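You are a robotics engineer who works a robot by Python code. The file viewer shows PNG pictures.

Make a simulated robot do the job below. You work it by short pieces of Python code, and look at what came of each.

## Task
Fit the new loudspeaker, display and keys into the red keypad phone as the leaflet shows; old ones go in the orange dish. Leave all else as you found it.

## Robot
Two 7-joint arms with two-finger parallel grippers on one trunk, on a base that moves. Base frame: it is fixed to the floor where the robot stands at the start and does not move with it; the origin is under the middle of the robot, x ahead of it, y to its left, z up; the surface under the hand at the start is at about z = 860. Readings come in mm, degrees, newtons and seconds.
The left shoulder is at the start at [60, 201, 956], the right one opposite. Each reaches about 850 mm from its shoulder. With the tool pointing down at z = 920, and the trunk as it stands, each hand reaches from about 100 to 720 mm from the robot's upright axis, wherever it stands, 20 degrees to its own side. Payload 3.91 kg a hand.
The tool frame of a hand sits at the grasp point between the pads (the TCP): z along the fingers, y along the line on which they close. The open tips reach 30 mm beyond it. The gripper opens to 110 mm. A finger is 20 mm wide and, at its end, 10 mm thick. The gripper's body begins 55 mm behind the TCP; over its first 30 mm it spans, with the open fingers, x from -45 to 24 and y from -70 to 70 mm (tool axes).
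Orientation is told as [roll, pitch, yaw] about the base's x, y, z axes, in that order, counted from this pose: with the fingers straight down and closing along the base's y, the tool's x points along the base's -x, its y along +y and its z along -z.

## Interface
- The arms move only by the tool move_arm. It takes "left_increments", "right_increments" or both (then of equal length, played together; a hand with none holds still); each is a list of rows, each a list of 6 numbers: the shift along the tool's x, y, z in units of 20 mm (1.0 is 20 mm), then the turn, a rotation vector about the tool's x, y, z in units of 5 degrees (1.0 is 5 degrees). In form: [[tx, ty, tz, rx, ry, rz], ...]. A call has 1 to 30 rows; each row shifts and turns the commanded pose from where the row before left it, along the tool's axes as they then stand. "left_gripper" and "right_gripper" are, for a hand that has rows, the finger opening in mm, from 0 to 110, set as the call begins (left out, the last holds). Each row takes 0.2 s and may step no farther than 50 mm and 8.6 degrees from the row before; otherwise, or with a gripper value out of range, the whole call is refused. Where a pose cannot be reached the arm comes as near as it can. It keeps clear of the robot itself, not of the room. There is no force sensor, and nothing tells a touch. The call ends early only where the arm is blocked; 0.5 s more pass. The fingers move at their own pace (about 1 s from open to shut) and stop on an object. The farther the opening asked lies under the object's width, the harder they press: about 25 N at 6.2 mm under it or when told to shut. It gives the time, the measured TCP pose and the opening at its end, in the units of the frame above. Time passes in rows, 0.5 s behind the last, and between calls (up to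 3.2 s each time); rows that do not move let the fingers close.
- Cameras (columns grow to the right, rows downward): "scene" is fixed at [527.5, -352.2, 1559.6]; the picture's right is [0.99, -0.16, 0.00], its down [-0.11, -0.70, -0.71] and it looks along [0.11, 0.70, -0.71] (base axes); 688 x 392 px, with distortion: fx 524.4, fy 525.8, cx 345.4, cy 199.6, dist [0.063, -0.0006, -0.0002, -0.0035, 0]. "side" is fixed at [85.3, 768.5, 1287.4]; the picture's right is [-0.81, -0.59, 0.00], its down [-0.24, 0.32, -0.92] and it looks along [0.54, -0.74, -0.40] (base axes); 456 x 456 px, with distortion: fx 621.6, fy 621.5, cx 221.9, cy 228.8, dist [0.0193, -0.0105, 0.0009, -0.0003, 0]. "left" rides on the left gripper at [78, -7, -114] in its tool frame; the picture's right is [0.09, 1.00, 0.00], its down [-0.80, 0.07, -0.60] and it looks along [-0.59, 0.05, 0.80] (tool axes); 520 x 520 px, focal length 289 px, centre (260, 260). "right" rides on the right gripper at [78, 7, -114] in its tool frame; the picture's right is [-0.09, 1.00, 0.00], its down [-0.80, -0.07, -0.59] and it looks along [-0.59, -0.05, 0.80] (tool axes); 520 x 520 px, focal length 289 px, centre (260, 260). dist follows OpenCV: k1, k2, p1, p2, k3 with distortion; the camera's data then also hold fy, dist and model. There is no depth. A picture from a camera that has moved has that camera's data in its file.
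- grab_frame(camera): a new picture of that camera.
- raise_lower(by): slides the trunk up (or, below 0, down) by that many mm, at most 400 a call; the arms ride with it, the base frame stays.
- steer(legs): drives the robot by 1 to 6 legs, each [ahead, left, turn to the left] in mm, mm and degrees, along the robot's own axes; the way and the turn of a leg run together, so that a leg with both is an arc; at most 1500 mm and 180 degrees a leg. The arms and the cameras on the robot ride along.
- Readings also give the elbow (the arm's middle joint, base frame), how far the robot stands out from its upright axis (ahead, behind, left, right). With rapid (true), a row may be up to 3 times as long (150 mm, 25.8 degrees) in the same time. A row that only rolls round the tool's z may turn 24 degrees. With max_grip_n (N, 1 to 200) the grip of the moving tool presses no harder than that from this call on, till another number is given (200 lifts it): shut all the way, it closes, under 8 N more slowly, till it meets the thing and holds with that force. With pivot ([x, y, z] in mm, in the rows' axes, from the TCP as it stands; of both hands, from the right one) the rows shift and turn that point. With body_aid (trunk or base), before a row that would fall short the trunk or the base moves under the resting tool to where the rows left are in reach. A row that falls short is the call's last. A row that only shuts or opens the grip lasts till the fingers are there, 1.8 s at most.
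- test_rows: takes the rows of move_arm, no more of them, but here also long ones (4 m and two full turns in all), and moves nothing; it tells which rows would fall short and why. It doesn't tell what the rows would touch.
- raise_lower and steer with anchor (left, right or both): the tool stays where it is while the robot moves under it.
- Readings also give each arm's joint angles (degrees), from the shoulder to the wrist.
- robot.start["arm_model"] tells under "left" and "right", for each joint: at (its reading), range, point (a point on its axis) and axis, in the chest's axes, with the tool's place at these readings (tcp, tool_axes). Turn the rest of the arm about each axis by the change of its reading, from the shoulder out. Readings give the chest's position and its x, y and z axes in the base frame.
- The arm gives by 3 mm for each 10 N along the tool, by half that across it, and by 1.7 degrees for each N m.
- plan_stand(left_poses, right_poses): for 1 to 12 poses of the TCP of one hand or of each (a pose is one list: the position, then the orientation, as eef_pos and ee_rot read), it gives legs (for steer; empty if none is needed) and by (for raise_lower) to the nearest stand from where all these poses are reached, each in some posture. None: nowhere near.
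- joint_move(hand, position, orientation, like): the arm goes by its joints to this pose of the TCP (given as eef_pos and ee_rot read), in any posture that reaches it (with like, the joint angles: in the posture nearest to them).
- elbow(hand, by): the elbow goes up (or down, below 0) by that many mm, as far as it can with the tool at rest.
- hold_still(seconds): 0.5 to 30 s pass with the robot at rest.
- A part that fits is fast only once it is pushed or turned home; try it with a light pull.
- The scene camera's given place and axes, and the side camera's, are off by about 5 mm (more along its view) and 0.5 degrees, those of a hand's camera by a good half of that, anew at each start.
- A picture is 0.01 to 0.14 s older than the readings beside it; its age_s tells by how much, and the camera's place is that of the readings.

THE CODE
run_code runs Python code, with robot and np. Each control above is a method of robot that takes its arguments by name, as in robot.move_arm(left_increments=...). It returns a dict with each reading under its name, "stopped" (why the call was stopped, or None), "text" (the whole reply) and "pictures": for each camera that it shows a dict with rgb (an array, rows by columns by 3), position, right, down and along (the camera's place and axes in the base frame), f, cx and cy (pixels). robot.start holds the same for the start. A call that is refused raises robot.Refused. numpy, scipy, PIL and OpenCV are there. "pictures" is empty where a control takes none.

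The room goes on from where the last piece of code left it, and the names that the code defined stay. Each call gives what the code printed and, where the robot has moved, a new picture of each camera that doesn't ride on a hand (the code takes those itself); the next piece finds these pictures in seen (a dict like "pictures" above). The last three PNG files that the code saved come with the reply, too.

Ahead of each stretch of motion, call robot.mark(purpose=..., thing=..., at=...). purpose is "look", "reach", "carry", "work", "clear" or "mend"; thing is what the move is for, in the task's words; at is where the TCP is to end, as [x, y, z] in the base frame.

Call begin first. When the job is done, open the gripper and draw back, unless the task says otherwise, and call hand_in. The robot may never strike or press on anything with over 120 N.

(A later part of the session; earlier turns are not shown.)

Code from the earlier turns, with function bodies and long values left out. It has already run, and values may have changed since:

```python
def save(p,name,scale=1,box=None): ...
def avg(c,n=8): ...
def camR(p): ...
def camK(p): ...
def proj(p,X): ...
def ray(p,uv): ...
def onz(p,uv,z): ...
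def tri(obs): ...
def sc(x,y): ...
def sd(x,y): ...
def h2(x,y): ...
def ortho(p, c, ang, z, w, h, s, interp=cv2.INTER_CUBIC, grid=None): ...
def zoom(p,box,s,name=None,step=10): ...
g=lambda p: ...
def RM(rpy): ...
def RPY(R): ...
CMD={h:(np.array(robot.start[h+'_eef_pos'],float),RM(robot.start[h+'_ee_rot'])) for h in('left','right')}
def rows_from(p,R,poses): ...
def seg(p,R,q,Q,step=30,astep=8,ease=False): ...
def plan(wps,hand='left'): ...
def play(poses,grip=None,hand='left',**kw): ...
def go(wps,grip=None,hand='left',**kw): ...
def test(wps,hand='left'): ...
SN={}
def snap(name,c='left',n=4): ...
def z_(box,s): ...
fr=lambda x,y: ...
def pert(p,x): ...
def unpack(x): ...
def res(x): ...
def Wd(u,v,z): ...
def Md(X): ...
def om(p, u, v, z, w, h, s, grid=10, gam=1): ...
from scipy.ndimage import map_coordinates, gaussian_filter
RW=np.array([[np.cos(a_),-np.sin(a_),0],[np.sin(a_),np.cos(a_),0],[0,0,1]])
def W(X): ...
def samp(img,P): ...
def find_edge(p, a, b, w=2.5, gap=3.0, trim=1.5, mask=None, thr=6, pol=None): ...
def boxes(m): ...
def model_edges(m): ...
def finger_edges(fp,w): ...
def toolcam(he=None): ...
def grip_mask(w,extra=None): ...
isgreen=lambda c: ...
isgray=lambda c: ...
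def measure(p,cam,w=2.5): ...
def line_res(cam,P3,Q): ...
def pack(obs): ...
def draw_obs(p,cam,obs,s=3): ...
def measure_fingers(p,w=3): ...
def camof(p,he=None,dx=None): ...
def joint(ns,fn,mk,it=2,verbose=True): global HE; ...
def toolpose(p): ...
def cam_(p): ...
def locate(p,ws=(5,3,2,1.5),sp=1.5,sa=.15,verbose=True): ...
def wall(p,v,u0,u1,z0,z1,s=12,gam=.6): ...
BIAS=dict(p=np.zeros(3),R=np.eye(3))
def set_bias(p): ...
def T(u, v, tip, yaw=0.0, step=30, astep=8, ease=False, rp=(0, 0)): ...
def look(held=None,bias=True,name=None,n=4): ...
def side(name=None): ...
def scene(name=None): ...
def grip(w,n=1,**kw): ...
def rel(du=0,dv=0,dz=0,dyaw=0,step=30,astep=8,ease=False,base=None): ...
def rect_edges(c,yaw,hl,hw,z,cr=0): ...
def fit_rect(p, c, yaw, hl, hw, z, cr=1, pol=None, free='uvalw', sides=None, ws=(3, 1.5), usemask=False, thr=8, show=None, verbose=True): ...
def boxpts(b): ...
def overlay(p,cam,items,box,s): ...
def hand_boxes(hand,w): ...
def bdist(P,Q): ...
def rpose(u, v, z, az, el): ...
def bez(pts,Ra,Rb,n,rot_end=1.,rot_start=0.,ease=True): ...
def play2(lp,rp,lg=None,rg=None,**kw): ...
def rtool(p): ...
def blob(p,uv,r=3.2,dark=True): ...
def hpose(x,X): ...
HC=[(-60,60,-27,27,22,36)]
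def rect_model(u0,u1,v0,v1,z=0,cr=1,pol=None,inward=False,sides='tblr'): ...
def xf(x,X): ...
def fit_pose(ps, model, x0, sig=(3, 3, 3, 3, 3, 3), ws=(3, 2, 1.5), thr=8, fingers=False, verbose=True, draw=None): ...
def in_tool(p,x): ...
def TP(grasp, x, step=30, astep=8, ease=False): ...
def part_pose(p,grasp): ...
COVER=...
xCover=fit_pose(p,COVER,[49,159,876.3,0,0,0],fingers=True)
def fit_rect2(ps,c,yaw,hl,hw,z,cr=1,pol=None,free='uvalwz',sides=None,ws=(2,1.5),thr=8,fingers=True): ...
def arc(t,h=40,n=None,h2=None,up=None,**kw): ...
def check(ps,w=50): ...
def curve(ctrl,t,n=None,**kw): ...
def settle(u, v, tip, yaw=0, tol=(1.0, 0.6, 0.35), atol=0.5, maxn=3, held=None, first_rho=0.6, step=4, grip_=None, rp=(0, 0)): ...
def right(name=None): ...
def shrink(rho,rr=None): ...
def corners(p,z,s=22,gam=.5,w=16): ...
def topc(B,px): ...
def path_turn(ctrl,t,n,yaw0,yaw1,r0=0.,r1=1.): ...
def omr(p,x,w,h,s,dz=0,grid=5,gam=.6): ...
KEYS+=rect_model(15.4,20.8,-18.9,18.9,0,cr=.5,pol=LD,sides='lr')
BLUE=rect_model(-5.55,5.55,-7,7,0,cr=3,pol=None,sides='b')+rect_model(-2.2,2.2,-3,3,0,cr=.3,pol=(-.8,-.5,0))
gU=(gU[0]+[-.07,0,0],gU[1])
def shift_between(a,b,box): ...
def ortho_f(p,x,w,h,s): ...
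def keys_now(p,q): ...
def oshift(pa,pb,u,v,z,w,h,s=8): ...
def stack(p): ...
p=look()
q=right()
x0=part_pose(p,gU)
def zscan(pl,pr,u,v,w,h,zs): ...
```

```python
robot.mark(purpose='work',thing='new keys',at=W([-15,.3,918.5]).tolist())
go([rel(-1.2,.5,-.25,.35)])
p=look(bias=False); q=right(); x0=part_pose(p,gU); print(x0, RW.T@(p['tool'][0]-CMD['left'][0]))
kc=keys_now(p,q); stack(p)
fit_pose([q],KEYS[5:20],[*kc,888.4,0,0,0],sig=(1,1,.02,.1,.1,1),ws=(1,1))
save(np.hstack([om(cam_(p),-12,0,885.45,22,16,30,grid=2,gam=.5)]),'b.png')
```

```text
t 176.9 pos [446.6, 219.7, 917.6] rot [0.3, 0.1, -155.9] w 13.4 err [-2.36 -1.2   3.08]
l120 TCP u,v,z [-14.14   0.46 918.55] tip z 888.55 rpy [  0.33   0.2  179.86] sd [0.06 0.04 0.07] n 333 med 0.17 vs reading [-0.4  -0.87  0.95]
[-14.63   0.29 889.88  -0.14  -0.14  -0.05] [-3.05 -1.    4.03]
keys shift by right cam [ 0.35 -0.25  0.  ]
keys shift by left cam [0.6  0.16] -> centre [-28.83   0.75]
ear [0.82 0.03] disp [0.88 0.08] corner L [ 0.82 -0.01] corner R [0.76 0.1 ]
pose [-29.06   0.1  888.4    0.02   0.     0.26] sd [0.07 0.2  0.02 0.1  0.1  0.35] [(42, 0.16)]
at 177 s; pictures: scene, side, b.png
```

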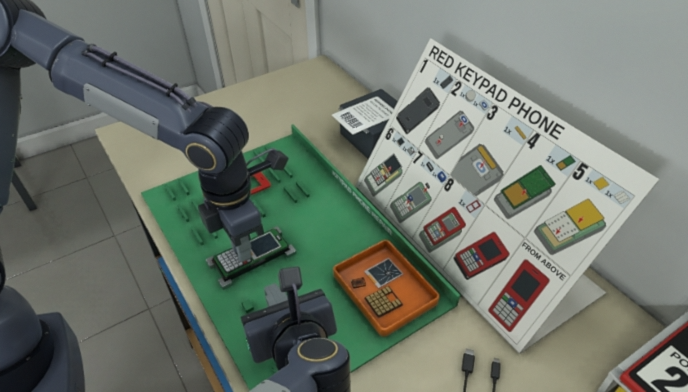

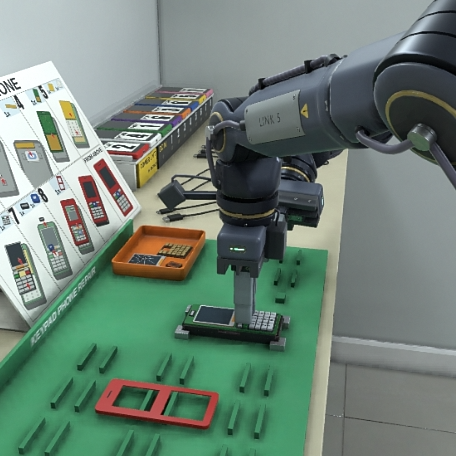

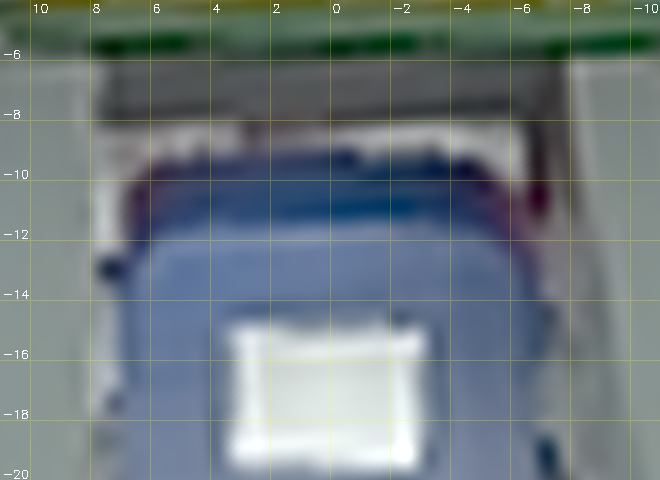

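```python
go([rel(-.75,0,0)])
p=look(bias=False); q=right(); x0=part_pose(p,gU); print(x0, RW.T@(p['tool'][0]-CMD['left'][0]))
kc=keys_now(p,q); stack(p)
fit_pose([q],KEYS[5:20],[*kc,888.4,0,0,0],sig=(1,1,.02,.1,.1,1),ws=(1,1))
save(np.hstack([om(cam_(p),-12,0,885.45,22,16,30,grid=2,gam=.5)]),'b.png')
```

```text
t 177.5 pos [445.7, 219.7, 916.3] rot [0.3, 0.1, -155.8] w 13.4 err [-2.58 -0.89  1.78]
l121 TCP u,v,z [-15.29   0.83 918.52] tip z 888.52 rpy [  0.28   0.17 179.92] sd [0.06 0.04 0.06] n 326 med 0.17 vs reading [-0.73 -0.87  2.22]
[-15.79   0.68 889.86  -0.09  -0.11   0.01] [-3.44 -0.64  4.01]
keys shift by right cam [-0.61  0.06  0.  ]
keys shift by left cam [-0.42  0.51] -> centre [-29.85   1.1 ]
ear [-0.01  0.48] disp [0.09 0.49] corner L [0.07 0.12] corner R [-0.    0.25]
pose [-30.01   0.47 888.4    0.02   0.     0.36] sd [0.07 0.19 0.02 0.1  0.1  0.34] [(42, 0.13)]
at 178 s; pictures: scene, side, b.png
```

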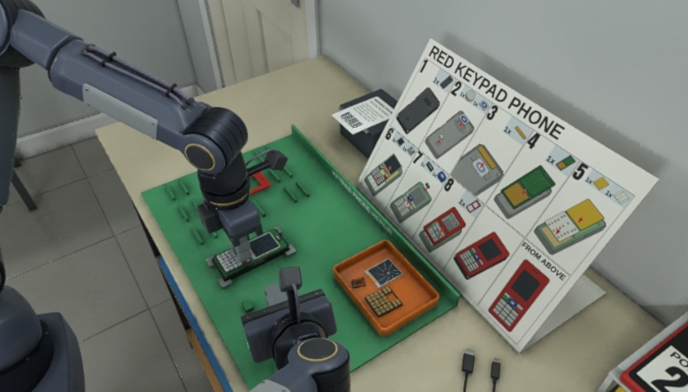

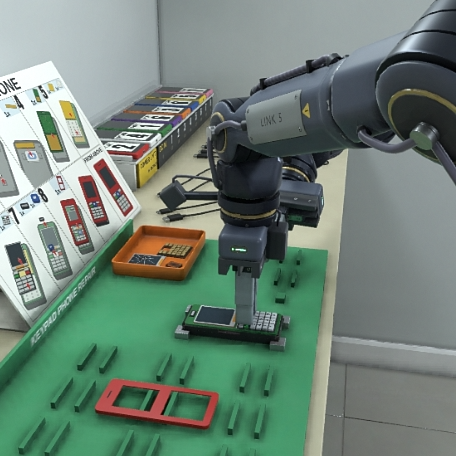

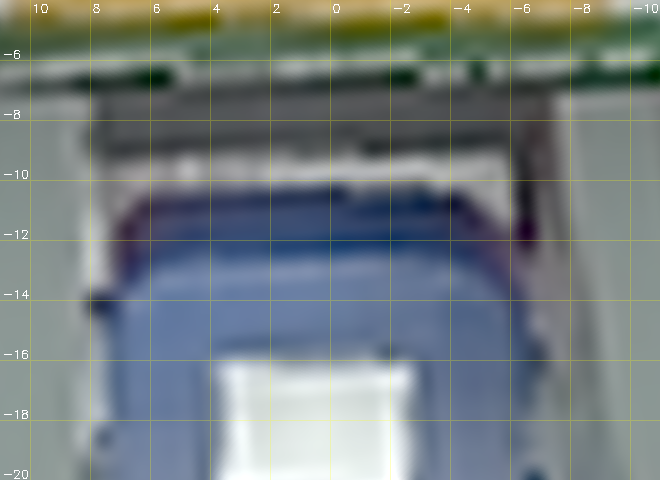

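```python
robot.mark(purpose='clear',thing='blue centre key',at=W([-15.2,.6,934]).tolist())
b=rel(.15,-.3,0); play([(b[0],b[1])]*3,grip=19)
a=CMD['left']; play([(a[0]+[0,0,5],a[1]),(a[0]+[0,0,17],a[1])])
p=look(); q=right()
kc=keys_now(p,q); stack(p)
save(zoom(g(q),(170,90,340,180),6),'a.png')
save(om(cam_(p),0,0,888.3,62,125,8,grid=5,gam=.6),'b.png')
save(np.hstack([om(cam_(p),-15,0,888.8,30,26,20,grid=2,gam=.6),om(cam_(p),-15,0,885.9,30,26,20,grid=2,gam=.6)]),'c.png')
```

```text
t 179.1 pos [446.1, 217.0, 916.4] rot [0.2, -0.2, -155.8] w 19.0 err [-2.44 -3.38  1.88]
t 180.0 pos [445.1, 218.0, 933.8] rot [0.3, 0.1, -155.9] w 19.0 err [-3.44 -2.38  2.28]
l122 TCP u,v,z [-15.7   -0.   935.55] tip z 905.55 rpy [  0.28   0.14 179.89] sd [0.09 0.06 0.08] n 330 med 0.18 vs reading [ 0.1  -0.39  1.75]
  bias [-4.   -1.17  4.03] [-0.04 -0.17 -0.44]
keys shift by right cam [-0.85 -0.18  0.  ]
keys shift by left cam [-0.77  0.14] -> centre [-30.2    0.73]
ear [-0.17  0.43] disp [-0.09  0.48] corner L [0.01 0.14] corner R [-0.16  0.12]
at 180 s; pictures: scene, side, a.png, b.png, c.png
```

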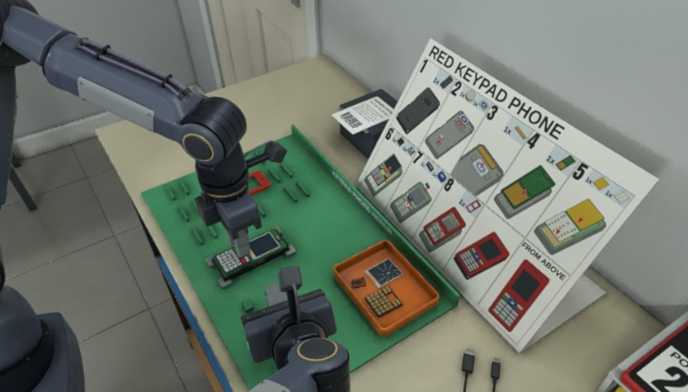

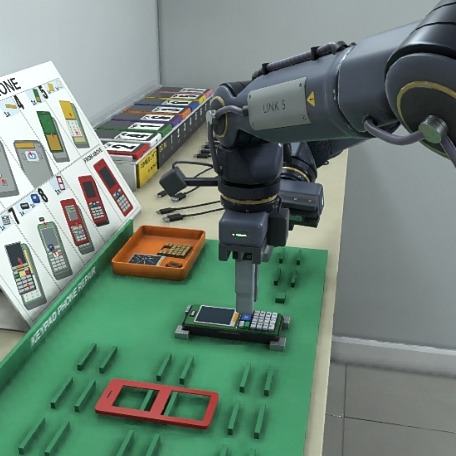

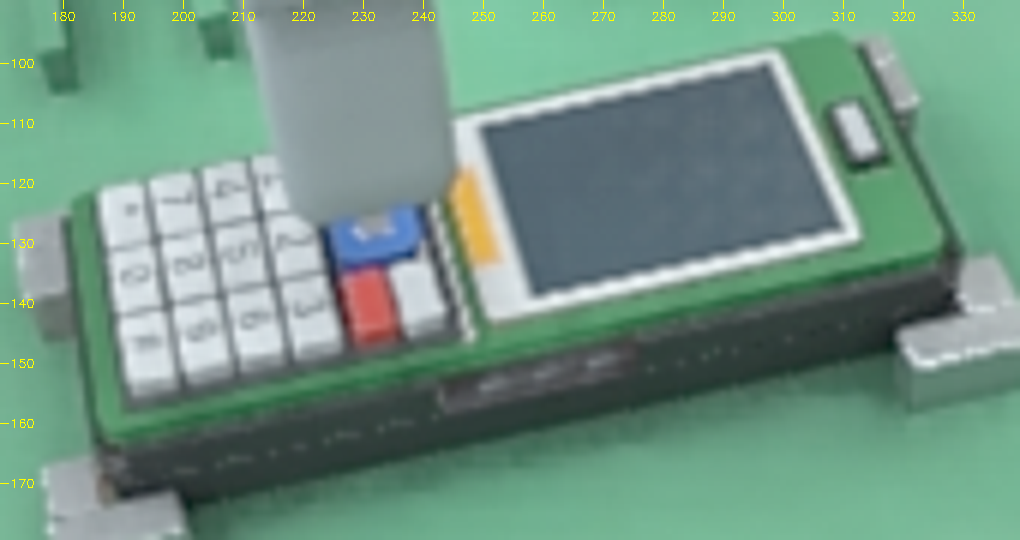

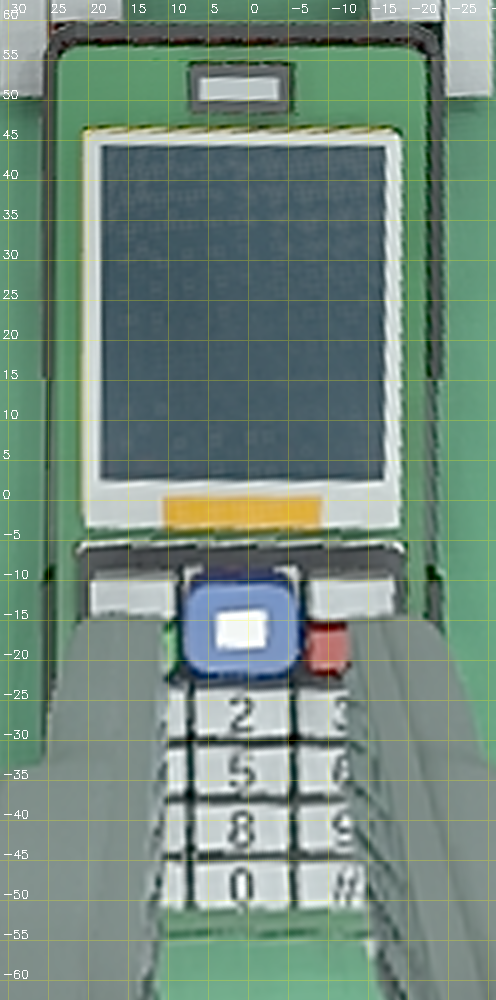

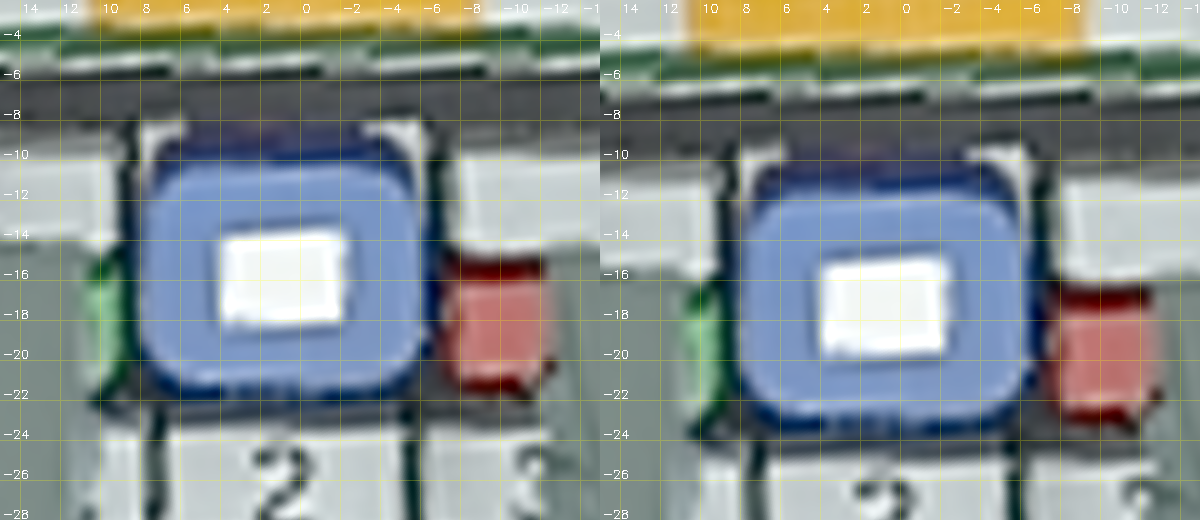

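```python
xu=fit_pose([p,q],BLUE,[-15.7,.9,889,0,0,0],sig=(1,1,1,.5,.5,1),ws=(1.5,1,1),fingers=True)
xo=fit_pose([SN['l26'],SN['r10']],BLUE[1:],[-14.3,0,889,0,0,0],sig=(1,1,1,.5,.5,1),ws=(1.5,1,1),fingers=True)
print(zscan(p,q,-15.8,.9,9,8,[888.6,889.0,889.4]))
print(xCover, HC); print([(np.round(a,1),np.round(b,1),n,pol) for a,b,n,pol in COVER])
BM=np.array([-3.6,-.9,3.7]); shrink(0.)
ps=curve([(-10,20,918),(48.3,158.7,925),(48.3,158.7,898)],T(48.3,158.7,882,-180),11)
print([np.round(Md(a+BIAS['p'])-[0,0,30],0) for a,b in ps]); check(ps,60)
```

```text
pose [-15.83   0.99 888.83  -0.01  -0.03  -0.06] sd [0.16 0.13 0.3  0.5  0.49 0.95] [(17, 0.17), (5, 0.15)]
pose [-14.22  -0.39 889.2    0.03  -0.    -0.07] sd [0.19 0.16 0.31 0.5  0.5  0.99] [(10, 0.15), (4, 0.18)]
[(888.6, array([-0.03, -1.51])), (889.0, array([-0.25, -1.87])), (889.4, array([-0.5 , -1.88]))]
[ 48.46 158.82 876.3   -0.05  -0.17  -0.16] [(-60, 60, -27, 27, 22, 36)]
[(array([ 59, -20,   0]), array([59, 20,  0]), array([1, 0, 0]), (-0.8, 0.6, 0)), (array([-53,  26,   0]), array([53, 26,  0]), array([0, 1, 0]), (-0.8, 0.6, 0)), (array([-53, -26,   0]), array([ 53, -26,   0]), array([ 0, -1,  0]), (-0.8, 0.6, 0)), (array([-51.8, -18.7,   0. ]), array([-51.8,  18.7,   0. ]), array([1, 0, 0]), (-0.8, 0.6, 0)), (array([-50.8,  19.7,   0. ]), array([-9.8, 19.7,  0. ]), array([ 0, -1,  0]), (-0.8, 0.6, 0)), (array([-50.8, -19.7,   0. ]), array([ -9.8, -19.7,   0. ]), array([0, 1, 0]), (-0.8, 0.6, 0)), (array([  3, -16,   0]), array([ 3, 16,  0]), array([1, 0, 0]), (-0.8, 0.6, 0)), (array([ 4, 17,  0]), array([42, 17,  0]), array([ 0, -1,  0]), (-0.8, 0.6, 0)), (array([  4, -17,   0]), array([ 42, -17,   0]), array([0, 1, 0]), (-0.8, 0.6, 0))]
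[array([-14.,   5., 908.]), array([ -9.,  18., 911.]), array([ -0.,  41., 914.]), array([ 12.,  70., 915.]), array([ 24., 100., 914.]), array([ 35., 126., 910.]), array([ 42., 144., 904.]), array([ 46., 154., 897.]), array([ 48., 158., 890.]), array([ 48., 159., 885.]), array([ 48., 159., 882.])]
gap to right hand 65; every row is in reach
at 180 s; pictures: scene, side
```

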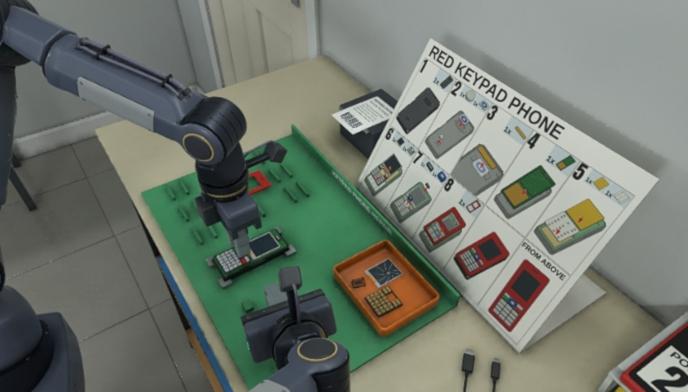

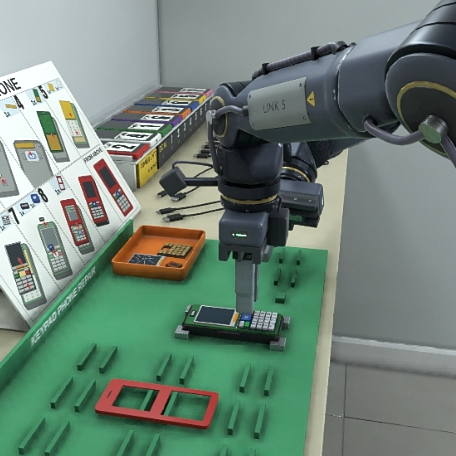

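```python
robot.mark(purpose='reach',thing='red cover',at=W([48.4,158.8,903.5]).tolist())
play(ps,grip=60)
p=look(); q=right()
xu=fit_pose([SN['l122'],q],BLUE,[-15.7,.9,889,0,0,0],sig=(1,1,1,.5,.5,1),ws=(1.5,1,1),fingers=True)
print(zscan(SN['l122'],q,-15.8,.9,9,8,[888.6,889.0,889.4]))
save(zoom(g(q),(170,90,340,180),6),'a.png')
save(g(p),'b.png',1.6)
save(om(cam_(p),48.4,158.8,876.5,64,128,8,grid=5,gam=.6),'c.png')
```

```text
t 182.4 pos [439.8, 389.4, 911.4] rot [0.0, 0.1, -155.9] w 59.8 err [-2.54 -1.59  3.1 ]
l123 TCP u,v,z [ 50.04 158.71 913.05] tip z 883.05 rpy [  0.1    0.11 179.89] sd [0.07 0.08 0.06] n 403 med 0.16 vs reading [ 1.11 -0.47  1.65]
  bias [-1.86 -0.89  4.75] [-0.05 -0.13 -0.33]
pose [-15.73   1.01 889.04   0.01  -0.04  -0.04] sd [0.14 0.13 0.26 0.5  0.49 0.95] [(17, 0.16), (6, 0.18)]
[(888.6, array([0.13, 0.76])), (889.0, array([-0.1 ,  0.24])), (889.4, array([-0.3 , -0.27]))]
at 182 s; pictures: scene, side, a.png, b.png, c.png
```

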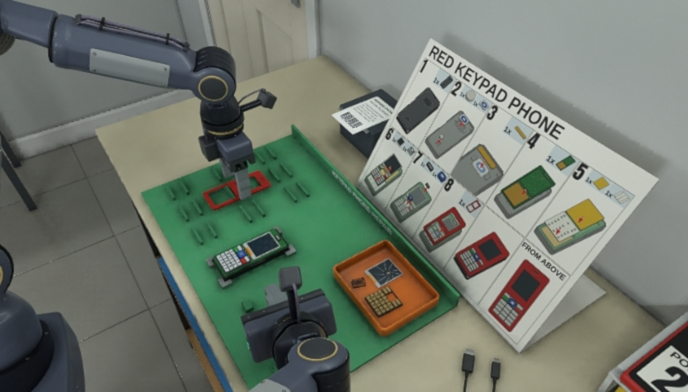

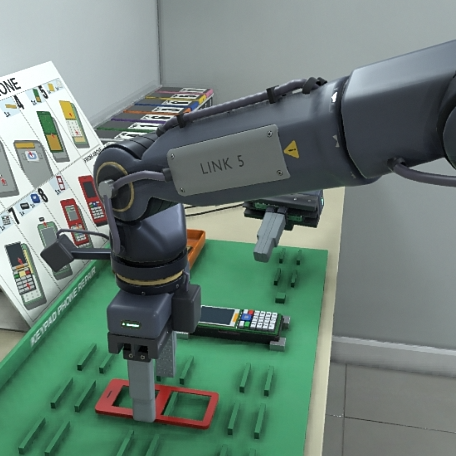

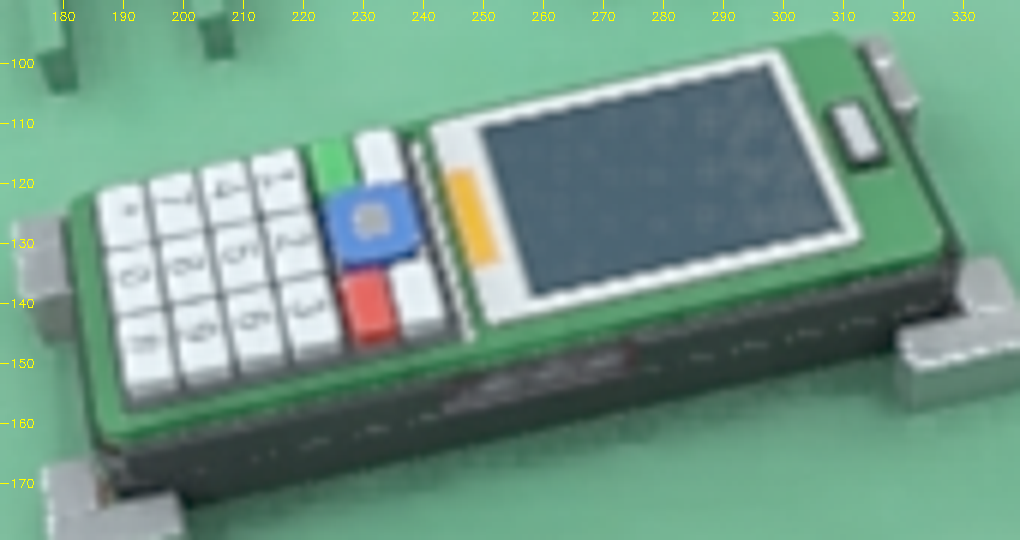

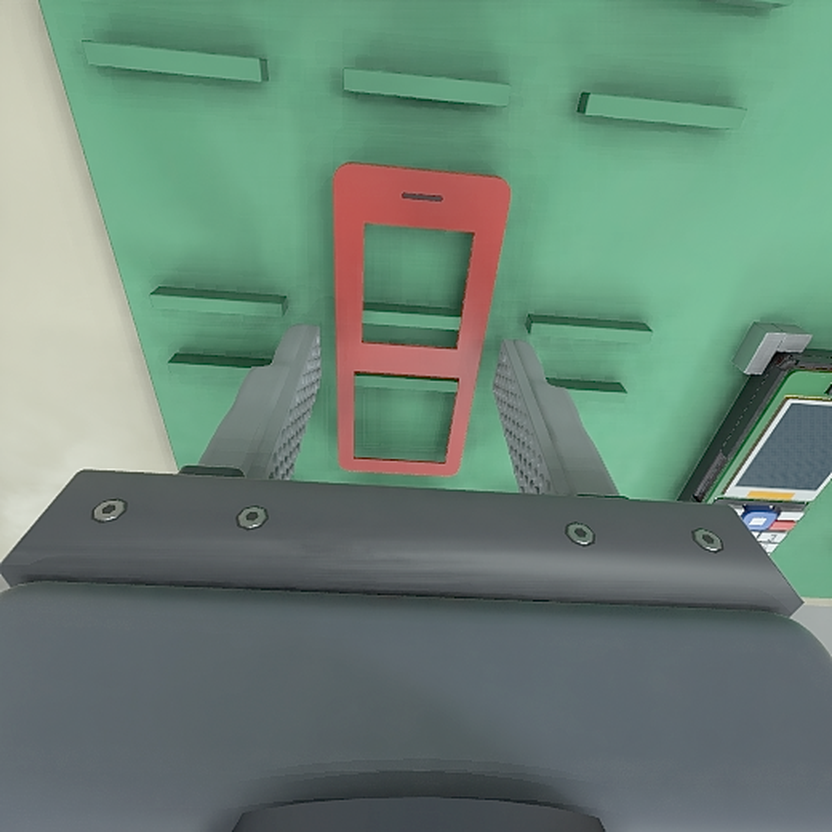

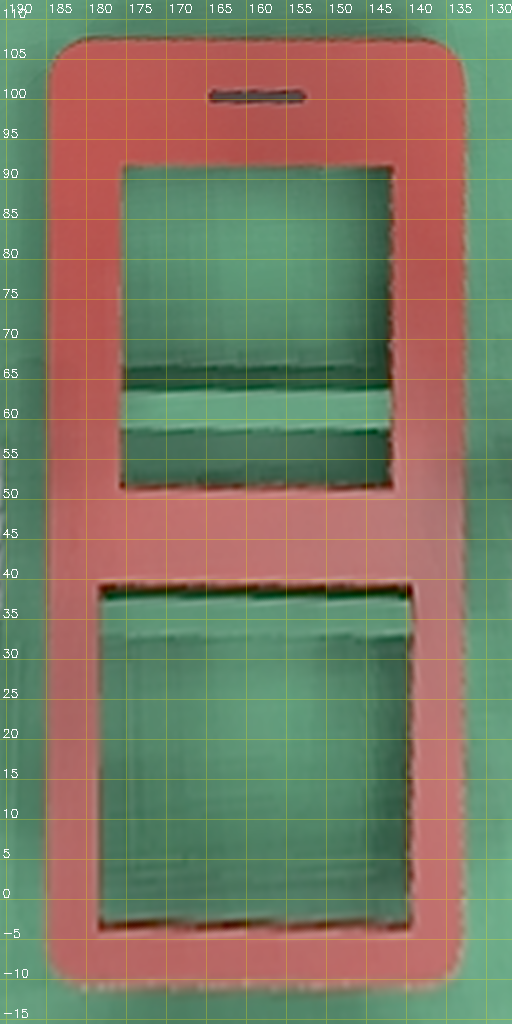

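```python
RG=(-.8,.6,0)
COV2=rect_model(-59,59,-26,26,0,cr=6,pol=RG,sides='blr')+rect_model(-51.85,-8.75,-19.66,19.66,0,cr=1,pol=RG,inward=True,sides='tlr')+rect_model(3,43,-17,17,0,cr=1,pol=RG,inward=True,sides='tlr')
xC=fit_pose([p],COV2,xCover,sig=(2,2,.5,.5,.5,2),ws=(2,1.5,1.2),fingers=True,draw='a.png')
xC2=fit_pose([p,q],COV2,xC,sig=(2,2,.5,.5,.5,2),ws=(1.5,1.2),fingers=True)
shrink(.6)
go([T(xC[0],xC[1],873.4,xC[5]-180,step=5)])
p=look()
```

```text
pose [ 48.74 158.85 876.9   -0.07   0.28  -0.17] sd [0.05 0.03 0.11 0.38 0.18 0.03] [(349, 0.13)]
pose [ 48.74 158.84 876.79  -0.01   0.09  -0.16] sd [0.05 0.02 0.05 0.13 0.08 0.03] [(351, 0.13), (132, 0.26)]
t 183.2 pos [439.1, 388.7, 901.1] rot [0.1, 0.0, -155.9] w 59.8 err [-2.64 -2.17  2.03]
l124 TCP u,v,z [ 48.81 157.74 903.13] tip z 873.13 rpy [  0.13   0.09 179.9 ] sd [0.05 0.08 0.05] n 420 med 0.16 vs reading [ 0.81 -1.09  2.03]
  bias [-2.49 -2.    4.06] [-0.12 -0.15 -0.19]
at 183 s; pictures: scene, side, a.png
```

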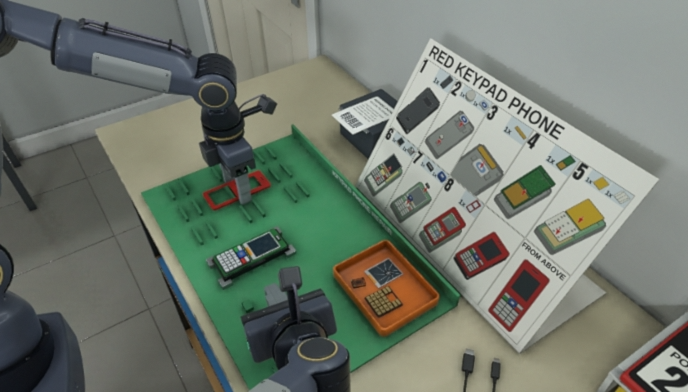

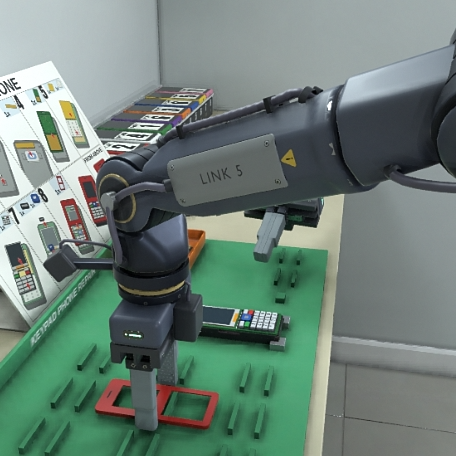

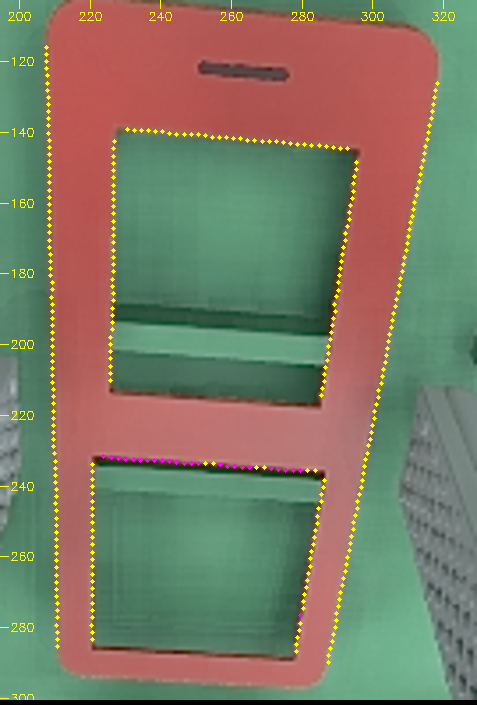

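```python
r=grip(0,max_grip_n=22)
p=look(held=HC); q=right()
COV3=[e for i,e in enumerate(COV2) if i not in(0,3)]+rect_model(-59,59,-26,26,0,cr=6,pol=None,sides='t')
xC=fit_pose([p,q],COV3,[xC2[0],p['m'][0][1],876.8,0,0,-.1],sig=(2,2,.3,.3,.3,2),ws=(2,1.5,1.2),fingers=True)
gC=in_tool(p,xC); print(gC)
save(np.hstack([omr(p,xC,60,126,8,grid=5),omr(SN['l123'],xC2,60,126,8,grid=5)]),'a.png')
def prof(p,x,y0,y1,x0,x1):
    im=ortho_f(p,x,60,130,10); H=im.shape[0]; xs=65-np.arange(H)/10; ys=30-np.arange(im.shape[1])/10
    pr=im[:,(ys>y0)&(ys<y1)].mean(1); k=(xs>x0)&(xs<x1); return np.c_[xs[k],pr[k]][::3]
np.set_printoptions(linewidth=200)
for rng in[(-12,-7),(-54,-49),(-61,-57),(57,61)]: print(np.round(prof(p,xC,-12,12,*rng).T,1))
for k in['l9','l10','l11','l12','l13']: print(k,SN[k].get('m'))
```

```text
t 183.9 pos [438.9, 388.9, 901.1] rot [-0.1, -0.2, -155.8] w 51.8 err [-2.84 -1.97  2.03]
l125 TCP u,v,z [ 48.7  157.89 903.12] tip z 873.12 rpy [ -0.    -0.14 179.96] sd [0.05 0.07 0.06] n 367 med 0.15 vs reading [ 0.79 -1.2   2.02]
  bias [-2.6  -1.85  4.05] [ 0.02  0.08 -0.13]
pose [ 48.45 157.86 877.37  -1.09  -0.07   0.01] sd [0.03 0.02 0.07 0.18 0.09 0.03] [(315, 0.18), (96, 0.52)]
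(array([-0.19,  0.04, 25.76]), array([[ 1.  , -0.  , -0.  ],
       [-0.  , -1.  , -0.02],
       [-0.  ,  0.02, -1.  ]]))
[[ -7.1  -7.4  -7.7  -8.   -8.3  -8.6  -8.9  -9.2  -9.5  -9.8 -10.1 -10.4 -10.7 -11.  -11.3 -11.6 -11.9]
 [143.5 143.5 144.2 147.2 149.5 138.6 107.2  62.3  24.9  12.3  25.3  46.4  56.6  53.2  46.6  43.5  43.1]
 [ 63.4  63.1  64.   68.8  75.5  73.4  54.7  26.8   7.9  13.6  42.6  76.1  94.9  96.7  93.   91.3  91.4]
 [ 61.6  61.3  62.1  66.6  72.6  69.   48.8  19.7  -0.7   1.4  25.3  54.4  70.5  70.7  65.9  63.5  63.4]]
[[-49.1 -49.4 -49.7 -50.  -50.3 -50.6 -50.9 -51.2 -51.5 -51.8 -52.1 -52.4 -52.7 -53.  -53.3 -53.6 -53.9]
 [ 39.4  39.9  42.4  47.6  54.6  60.1  59.   51.2  42.7  43.6  61.   91.  121.1 141.3 149.  148.2 145.7]
 [ 82.5  83.   84.5  87.6  90.6  89.1  78.7  58.5  35.3  20.7  22.4  37.6  55.6  66.1  66.6  61.3  56.1]
 [ 57.9  58.3  59.9  63.5  67.2  67.2  59.   42.   22.5  11.2  15.2  32.   50.9  62.3  63.6  58.9  54. ]]
[[-57.1 -57.4 -57.7 -58.  -58.3 -58.6 -58.9 -59.2 -59.5 -59.8 -60.1 -60.4 -60.7]
 [141.7 136.9 124.4 104.2  80.5  58.8  44.3  37.9  36.1  35.8  36.   35.9  35.6]
 [ 63.8  67.1  65.1  56.6  44.8  34.7  30.3  31.6  35.8  39.6  42.1  43.1  43.5]
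 [ 60.9  63.9  61.6  52.9  41.   30.9  26.6  28.2  32.7  36.8  39.5  40.8  41.3]]
[[ 60.9  60.6  60.3  60.   59.7  59.4  59.1  58.8  58.5  58.2  57.9  57.6  57.3]
 [ 35.8  35.6  35.1  40.1  50.7  61.5  83.1 119.7 141.1 142.  142.1 142.1 142.1]
 [ 76.   75.4  73.4  72.3  67.4  51.6  40.   46.8  50.2  44.5  43.5  43.7  43.8]
 [ 52.9  52.6  51.   50.4  46.9  34.1  27.2  38.9  45.6  41.1  40.4  40.5  40.4]]
l9 (array([ -0.33,  -0.34, 915.38]), array([-0.34,  0.6 ,  0.14]))
l10 (array([ -1.45,  -0.33, 912.32]), array([-0.23,  0.25,  0.02]))
l11 (array([ -1.54,  -0.19, 911.72]), array([-0.09, -0.03, -0.  ]))
l12 (array([ -0.98,   1.56, 914.04]), array([-0.29,  0.15,  0.01]))
l13 (array([ -0.08,  -0.12, 914.67]), array([-0.27,  0.18,  0.03]))
at 184 s; pictures: scene, side, a.png
```

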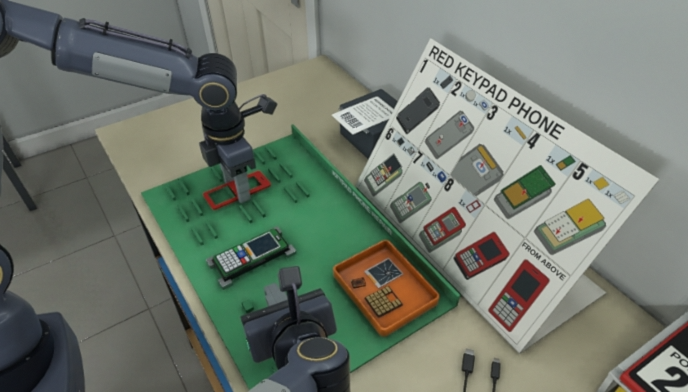

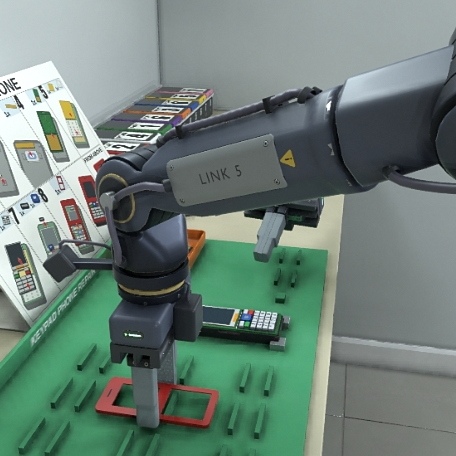

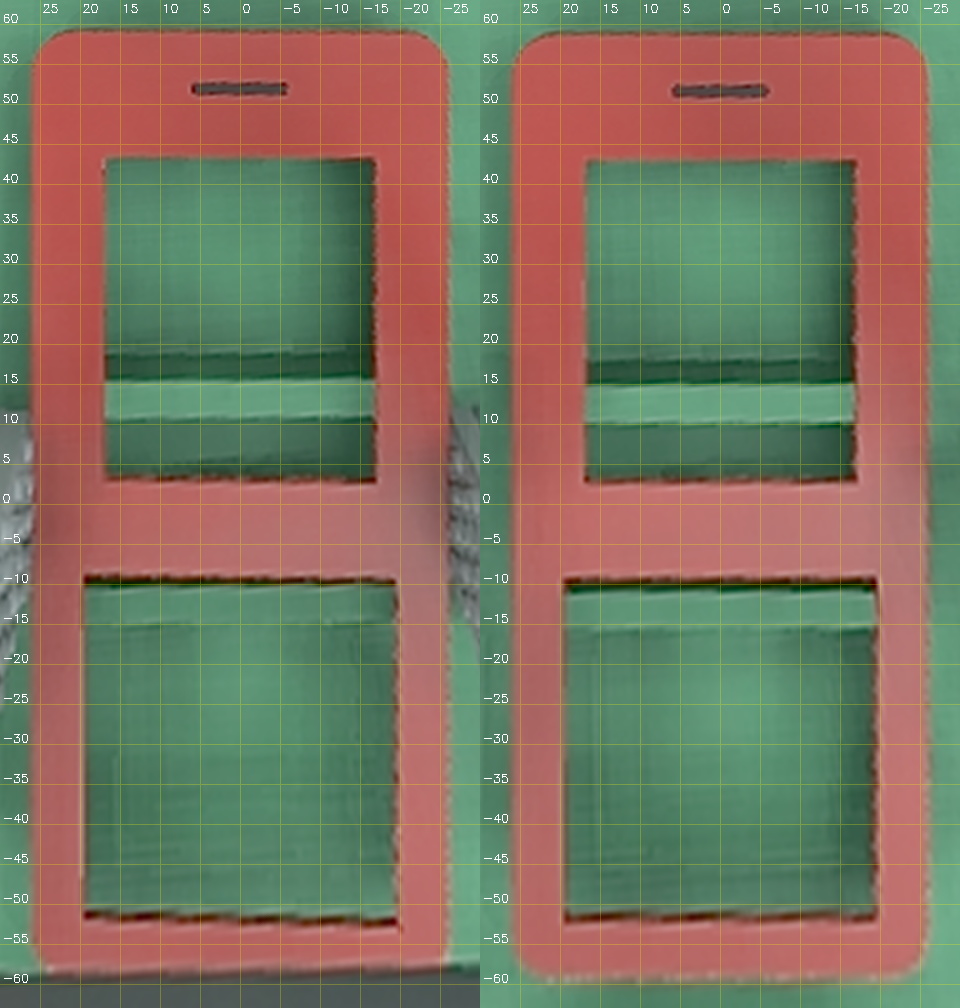

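```python
xC=fit_pose([p,q],COV3,xC,sig=(2,2,3,5,3,2),ws=(3,2,1.5,1.2),fingers=True,draw='c.png')
print(in_tool(p,xC))
save(np.vstack([zoom(g(SN[k]),(200,0,330,65),8) for k in['r_123','r_125']]),'a.png')
d=side(); save(zoom(g(d),(85,360,230,440),7),'b.png')
```

```text
pose [ 48.45 157.99 877.79  -2.53   0.16  -0.01] sd [0.03 0.02 0.05 0.14 0.08 0.03] [(309, 0.16), (134, 0.27)]
(array([-0.18, -0.1 , 25.33]), array([[ 1.  , -0.  ,  0.  ],
       [-0.  , -1.  , -0.04],
       [ 0.  ,  0.04, -1.  ]]))
at 184 s; pictures: c.png, a.png, b.png
```

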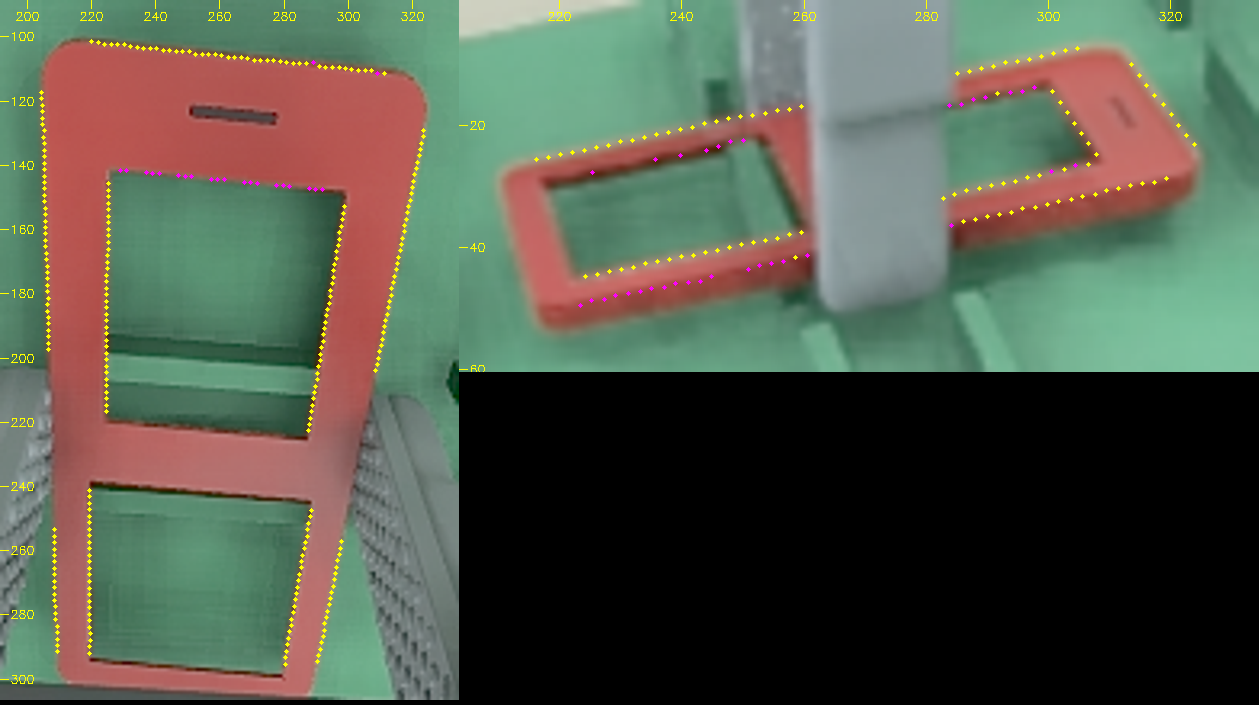

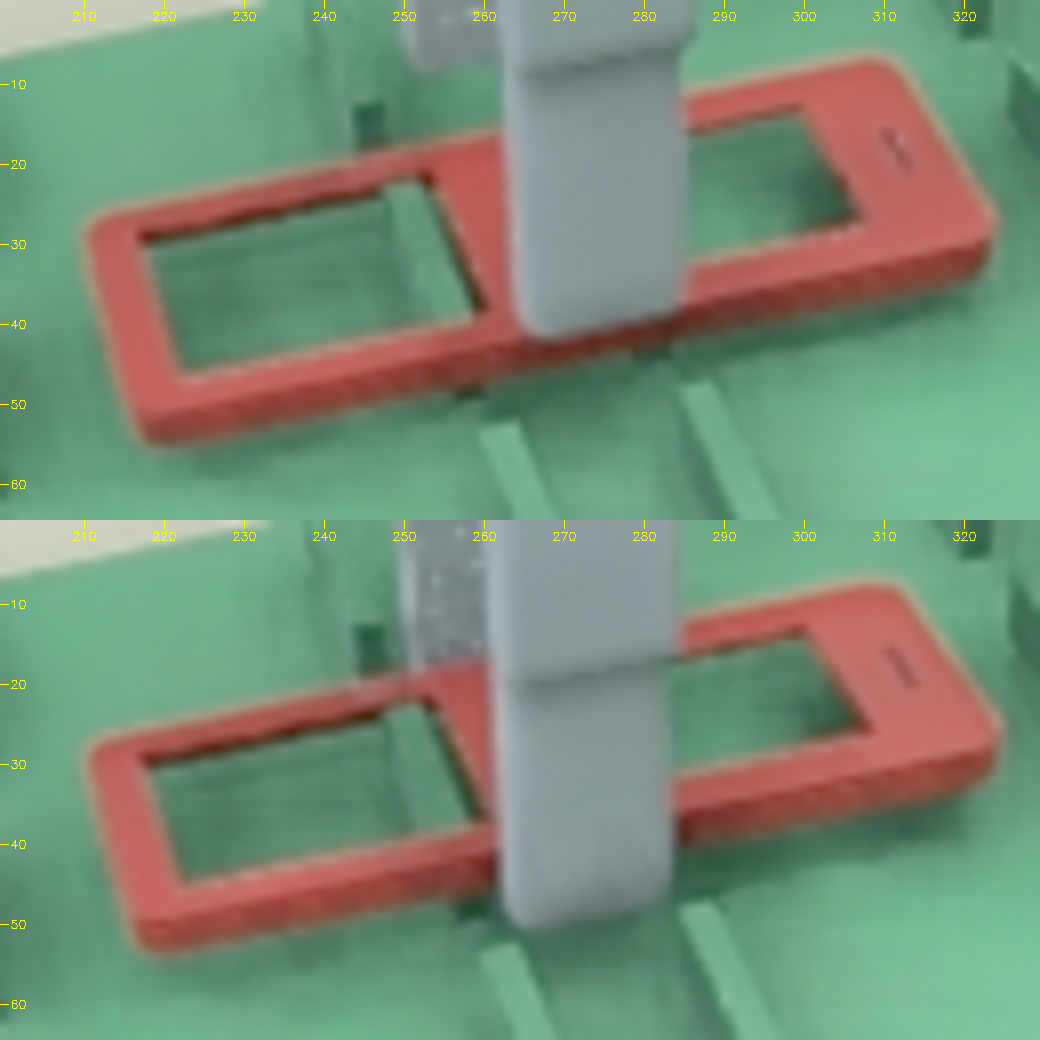

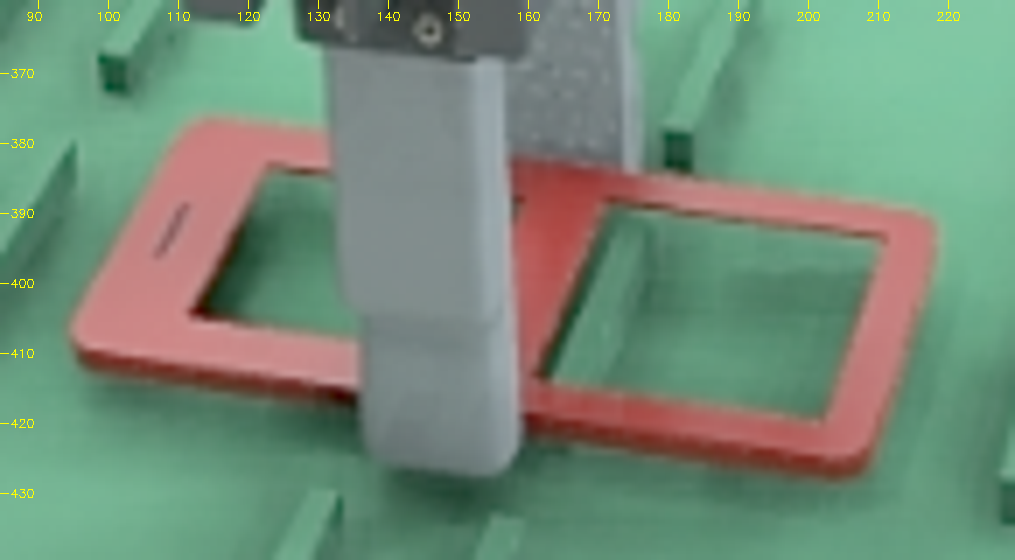

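```python
robot.mark(purpose='mend',thing='red cover',at=W([48.7,157.9,903.1]).tolist())
grip(56)
p=look(held=HC); q=right()
xC=fit_pose([p,q],COV2,[48.6,157.9,876.8,0,0,0],sig=(2,2,1,2,1,2),ws=(3,2,1.5,1.2),fingers=True)
print(in_tool(p,xC)[0])
```

```text
t 184.7 pos [439.4, 387.5, 901.1] rot [-0.1, -0.2, -155.9] w 55.5 err [-2.34 -3.37  2.03]
l126 TCP u,v,z [ 49.22 156.85 903.27] tip z 873.27 rpy [ -0.02  -0.27 179.91] sd [0.06 0.08 0.06] n 366 med 0.16 vs reading [ 1.43 -0.76  2.17]
  bias [-2.08 -2.89  4.19] [ 0.04  0.21 -0.17]
pose [ 48.92 157.93 876.78  -0.09   0.05   0.  ] sd [0.04 0.02 0.05 0.14 0.09 0.03] [(326, 0.12), (130, 0.29)]
[-0.18 -1.07 26.49]
at 185 s; pictures: scene, side
```

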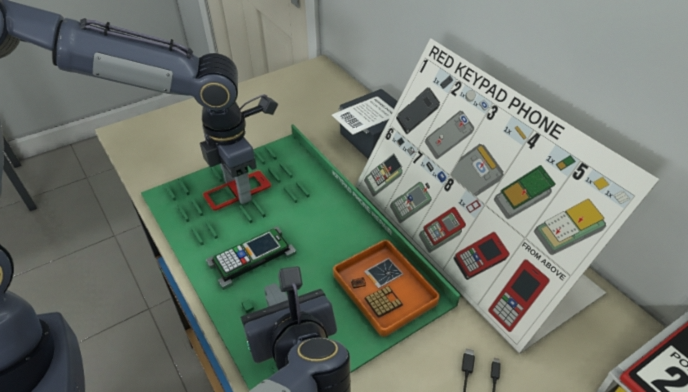

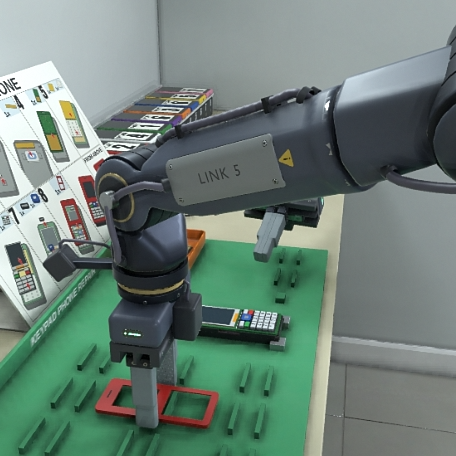

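```python
shrink(.8)
go([T(48.9,157.93,873.2,-180,step=5)])
p=look(held=HC)
print('offset',p['m'][0][1]-xC[1])
if abs(p['m'][0][1]-xC[1])<.7:
    grip(0,max_grip_n=7)
    p=look(held=HC); q=right()
    xC=fit_pose([p,q],COV2[1:],xC,sig=(2,2,1,3,1,2),ws=(3,2,1.5,1.2),fingers=True)
    print(in_tool(p,xC)[0])
```

```text
t 185.3 pos [438.4, 388.2, 902.2] rot [0.2, 0.3, -155.8] w 55.5 err [-3.04 -3.29  3.09]
l127 TCP u,v,z [ 48.3  158.98 903.51] tip z 873.51 rpy [  0.3    0.12 179.95] sd [0.06 0.07 0.06] n 365 med 0.16 vs reading [1.13 0.32 1.31]
  bias [-2.98 -1.45  4.41] [-0.25 -0.03 -0.25]
offset 1.0461211627034857
at 185 s; pictures: scene, side
```

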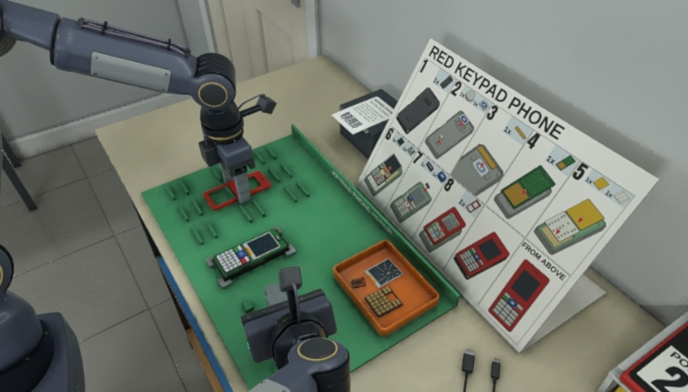

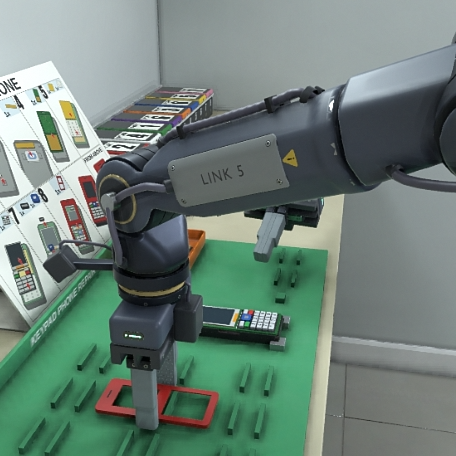

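```python
b=rel(0.2,-.8,0); play([(b[0],b[1])]*4,grip=0,max_grip_n=7)
p=look(held=HC); q=right()
xC=fit_pose([p,q],COV2[1:],xC,sig=(2,2,1,3,1,2),ws=(3,2,1.5,1.2),fingers=True)
print(in_tool(p,xC)[0])
```

```text
t 186.8 pos [439.5, 389.2, 902.6] rot [0.2, 0.1, -155.8] w 51.9 err [-2.45 -1.64  3.49]
l128 TCP u,v,z [ 48.75 158.26 903.53] tip z 873.53 rpy [  0.33  -0.06 179.94] sd [0.05 0.07 0.06] n 369 med 0.14 vs reading [ 0.17 -0.87  0.93]
  bias [-2.74 -1.37  4.42] [-0.29  0.15 -0.26]
pose [ 48.71 158.1  877.1    0.76   0.13   0.04] sd [0.04 0.02 0.05 0.14 0.09 0.03] [(311, 0.18), (129, 0.28)]
[-0.01  0.   26.43]
at 187 s; pictures: scene, side
```

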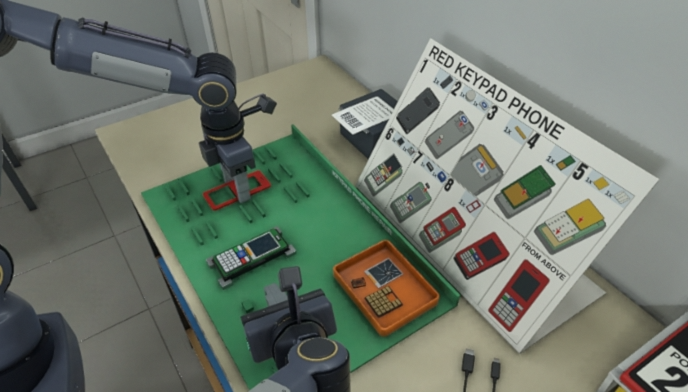

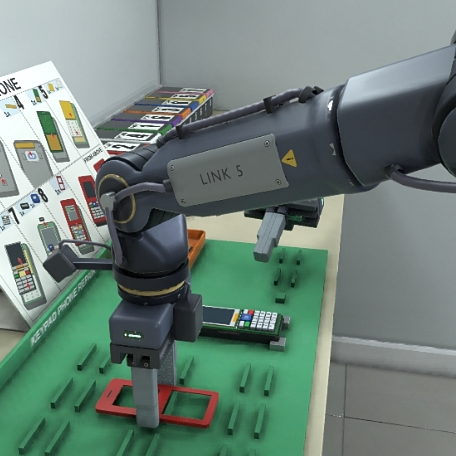

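```python
gC=in_tool(p,xC)
robot.mark(purpose='carry',thing='red cover',at=W([.3,.75,914.2]).tolist())
BM=np.array([-3.6,-.9,3.8]); shrink(.0)
ps=curve([(48.7,158.3,895),(45,150,915),(.3,.75,918),(.3,.75,902)],TP(gC,[.3,.75,893.5,0,0,0]),14)
print([np.round(Md(a+BIAS['p'])-[0,0,30],0) for a,b in ps])
if check(ps,52):
    play(ps,grip=0,max_grip_n=22)
    p=look(held=HC); q=right(); x0=part_pose(p,gC); print(x0)
    save(zoom(g(p),(180,80,340,310),4),'a.png')
    save(zoom(g(q),(160,70,360,200),5),'b.png')
    x=fit_pose([p,q],COV2[1:],x0,sig=(1,1,1,2,1,1),ws=(2,1.5,1.2),fingers=True,draw='c.png')
```

```text
[array([ 48., 159., 877.]), array([ 48., 157., 882.]), array([ 46., 153., 889.]), array([ 44., 143., 895.]), array([ 39., 127., 902.]), array([ 32., 104., 906.]), array([ 23.,  77., 909.]), array([ 15.,  50., 909.]), array([  9.,  28., 907.]), array([  4.,  13., 903.]), array([  2.,   5., 899.]), array([  1.,   2., 895.]), array([  0.,   1., 892.]), array([  0.,   1., 890.])]
gap to right hand 66; every row is in reach
t 189.9 pos [459.2, 224.3, 917.6] rot [0.9, 0.1, -155.9] w 51.8 err [-3.17 -3.31  1.47]
l129 TCP u,v,z [  0.25   0.9  919.24] tip z 889.24 rpy [  0.87   0.19 179.89] sd [0.07 0.05 0.1 ] n 291 med 0.17 vs reading [0.61 0.48 1.64]
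  bias [-3.63 -1.26  3.11] [ 0.27 -0.14 -0.23]
[  0.32   0.5  892.81   0.22  -0.12  -0.01]
pose [  0.34   0.54 893.14   0.08   0.03  -0.  ] sd [0.04 0.02 0.04 0.11 0.08 0.04] [(307, 0.22), (195, 0.26)]
at 190 s; pictures: scene, side, a.png, b.png, c.png
```

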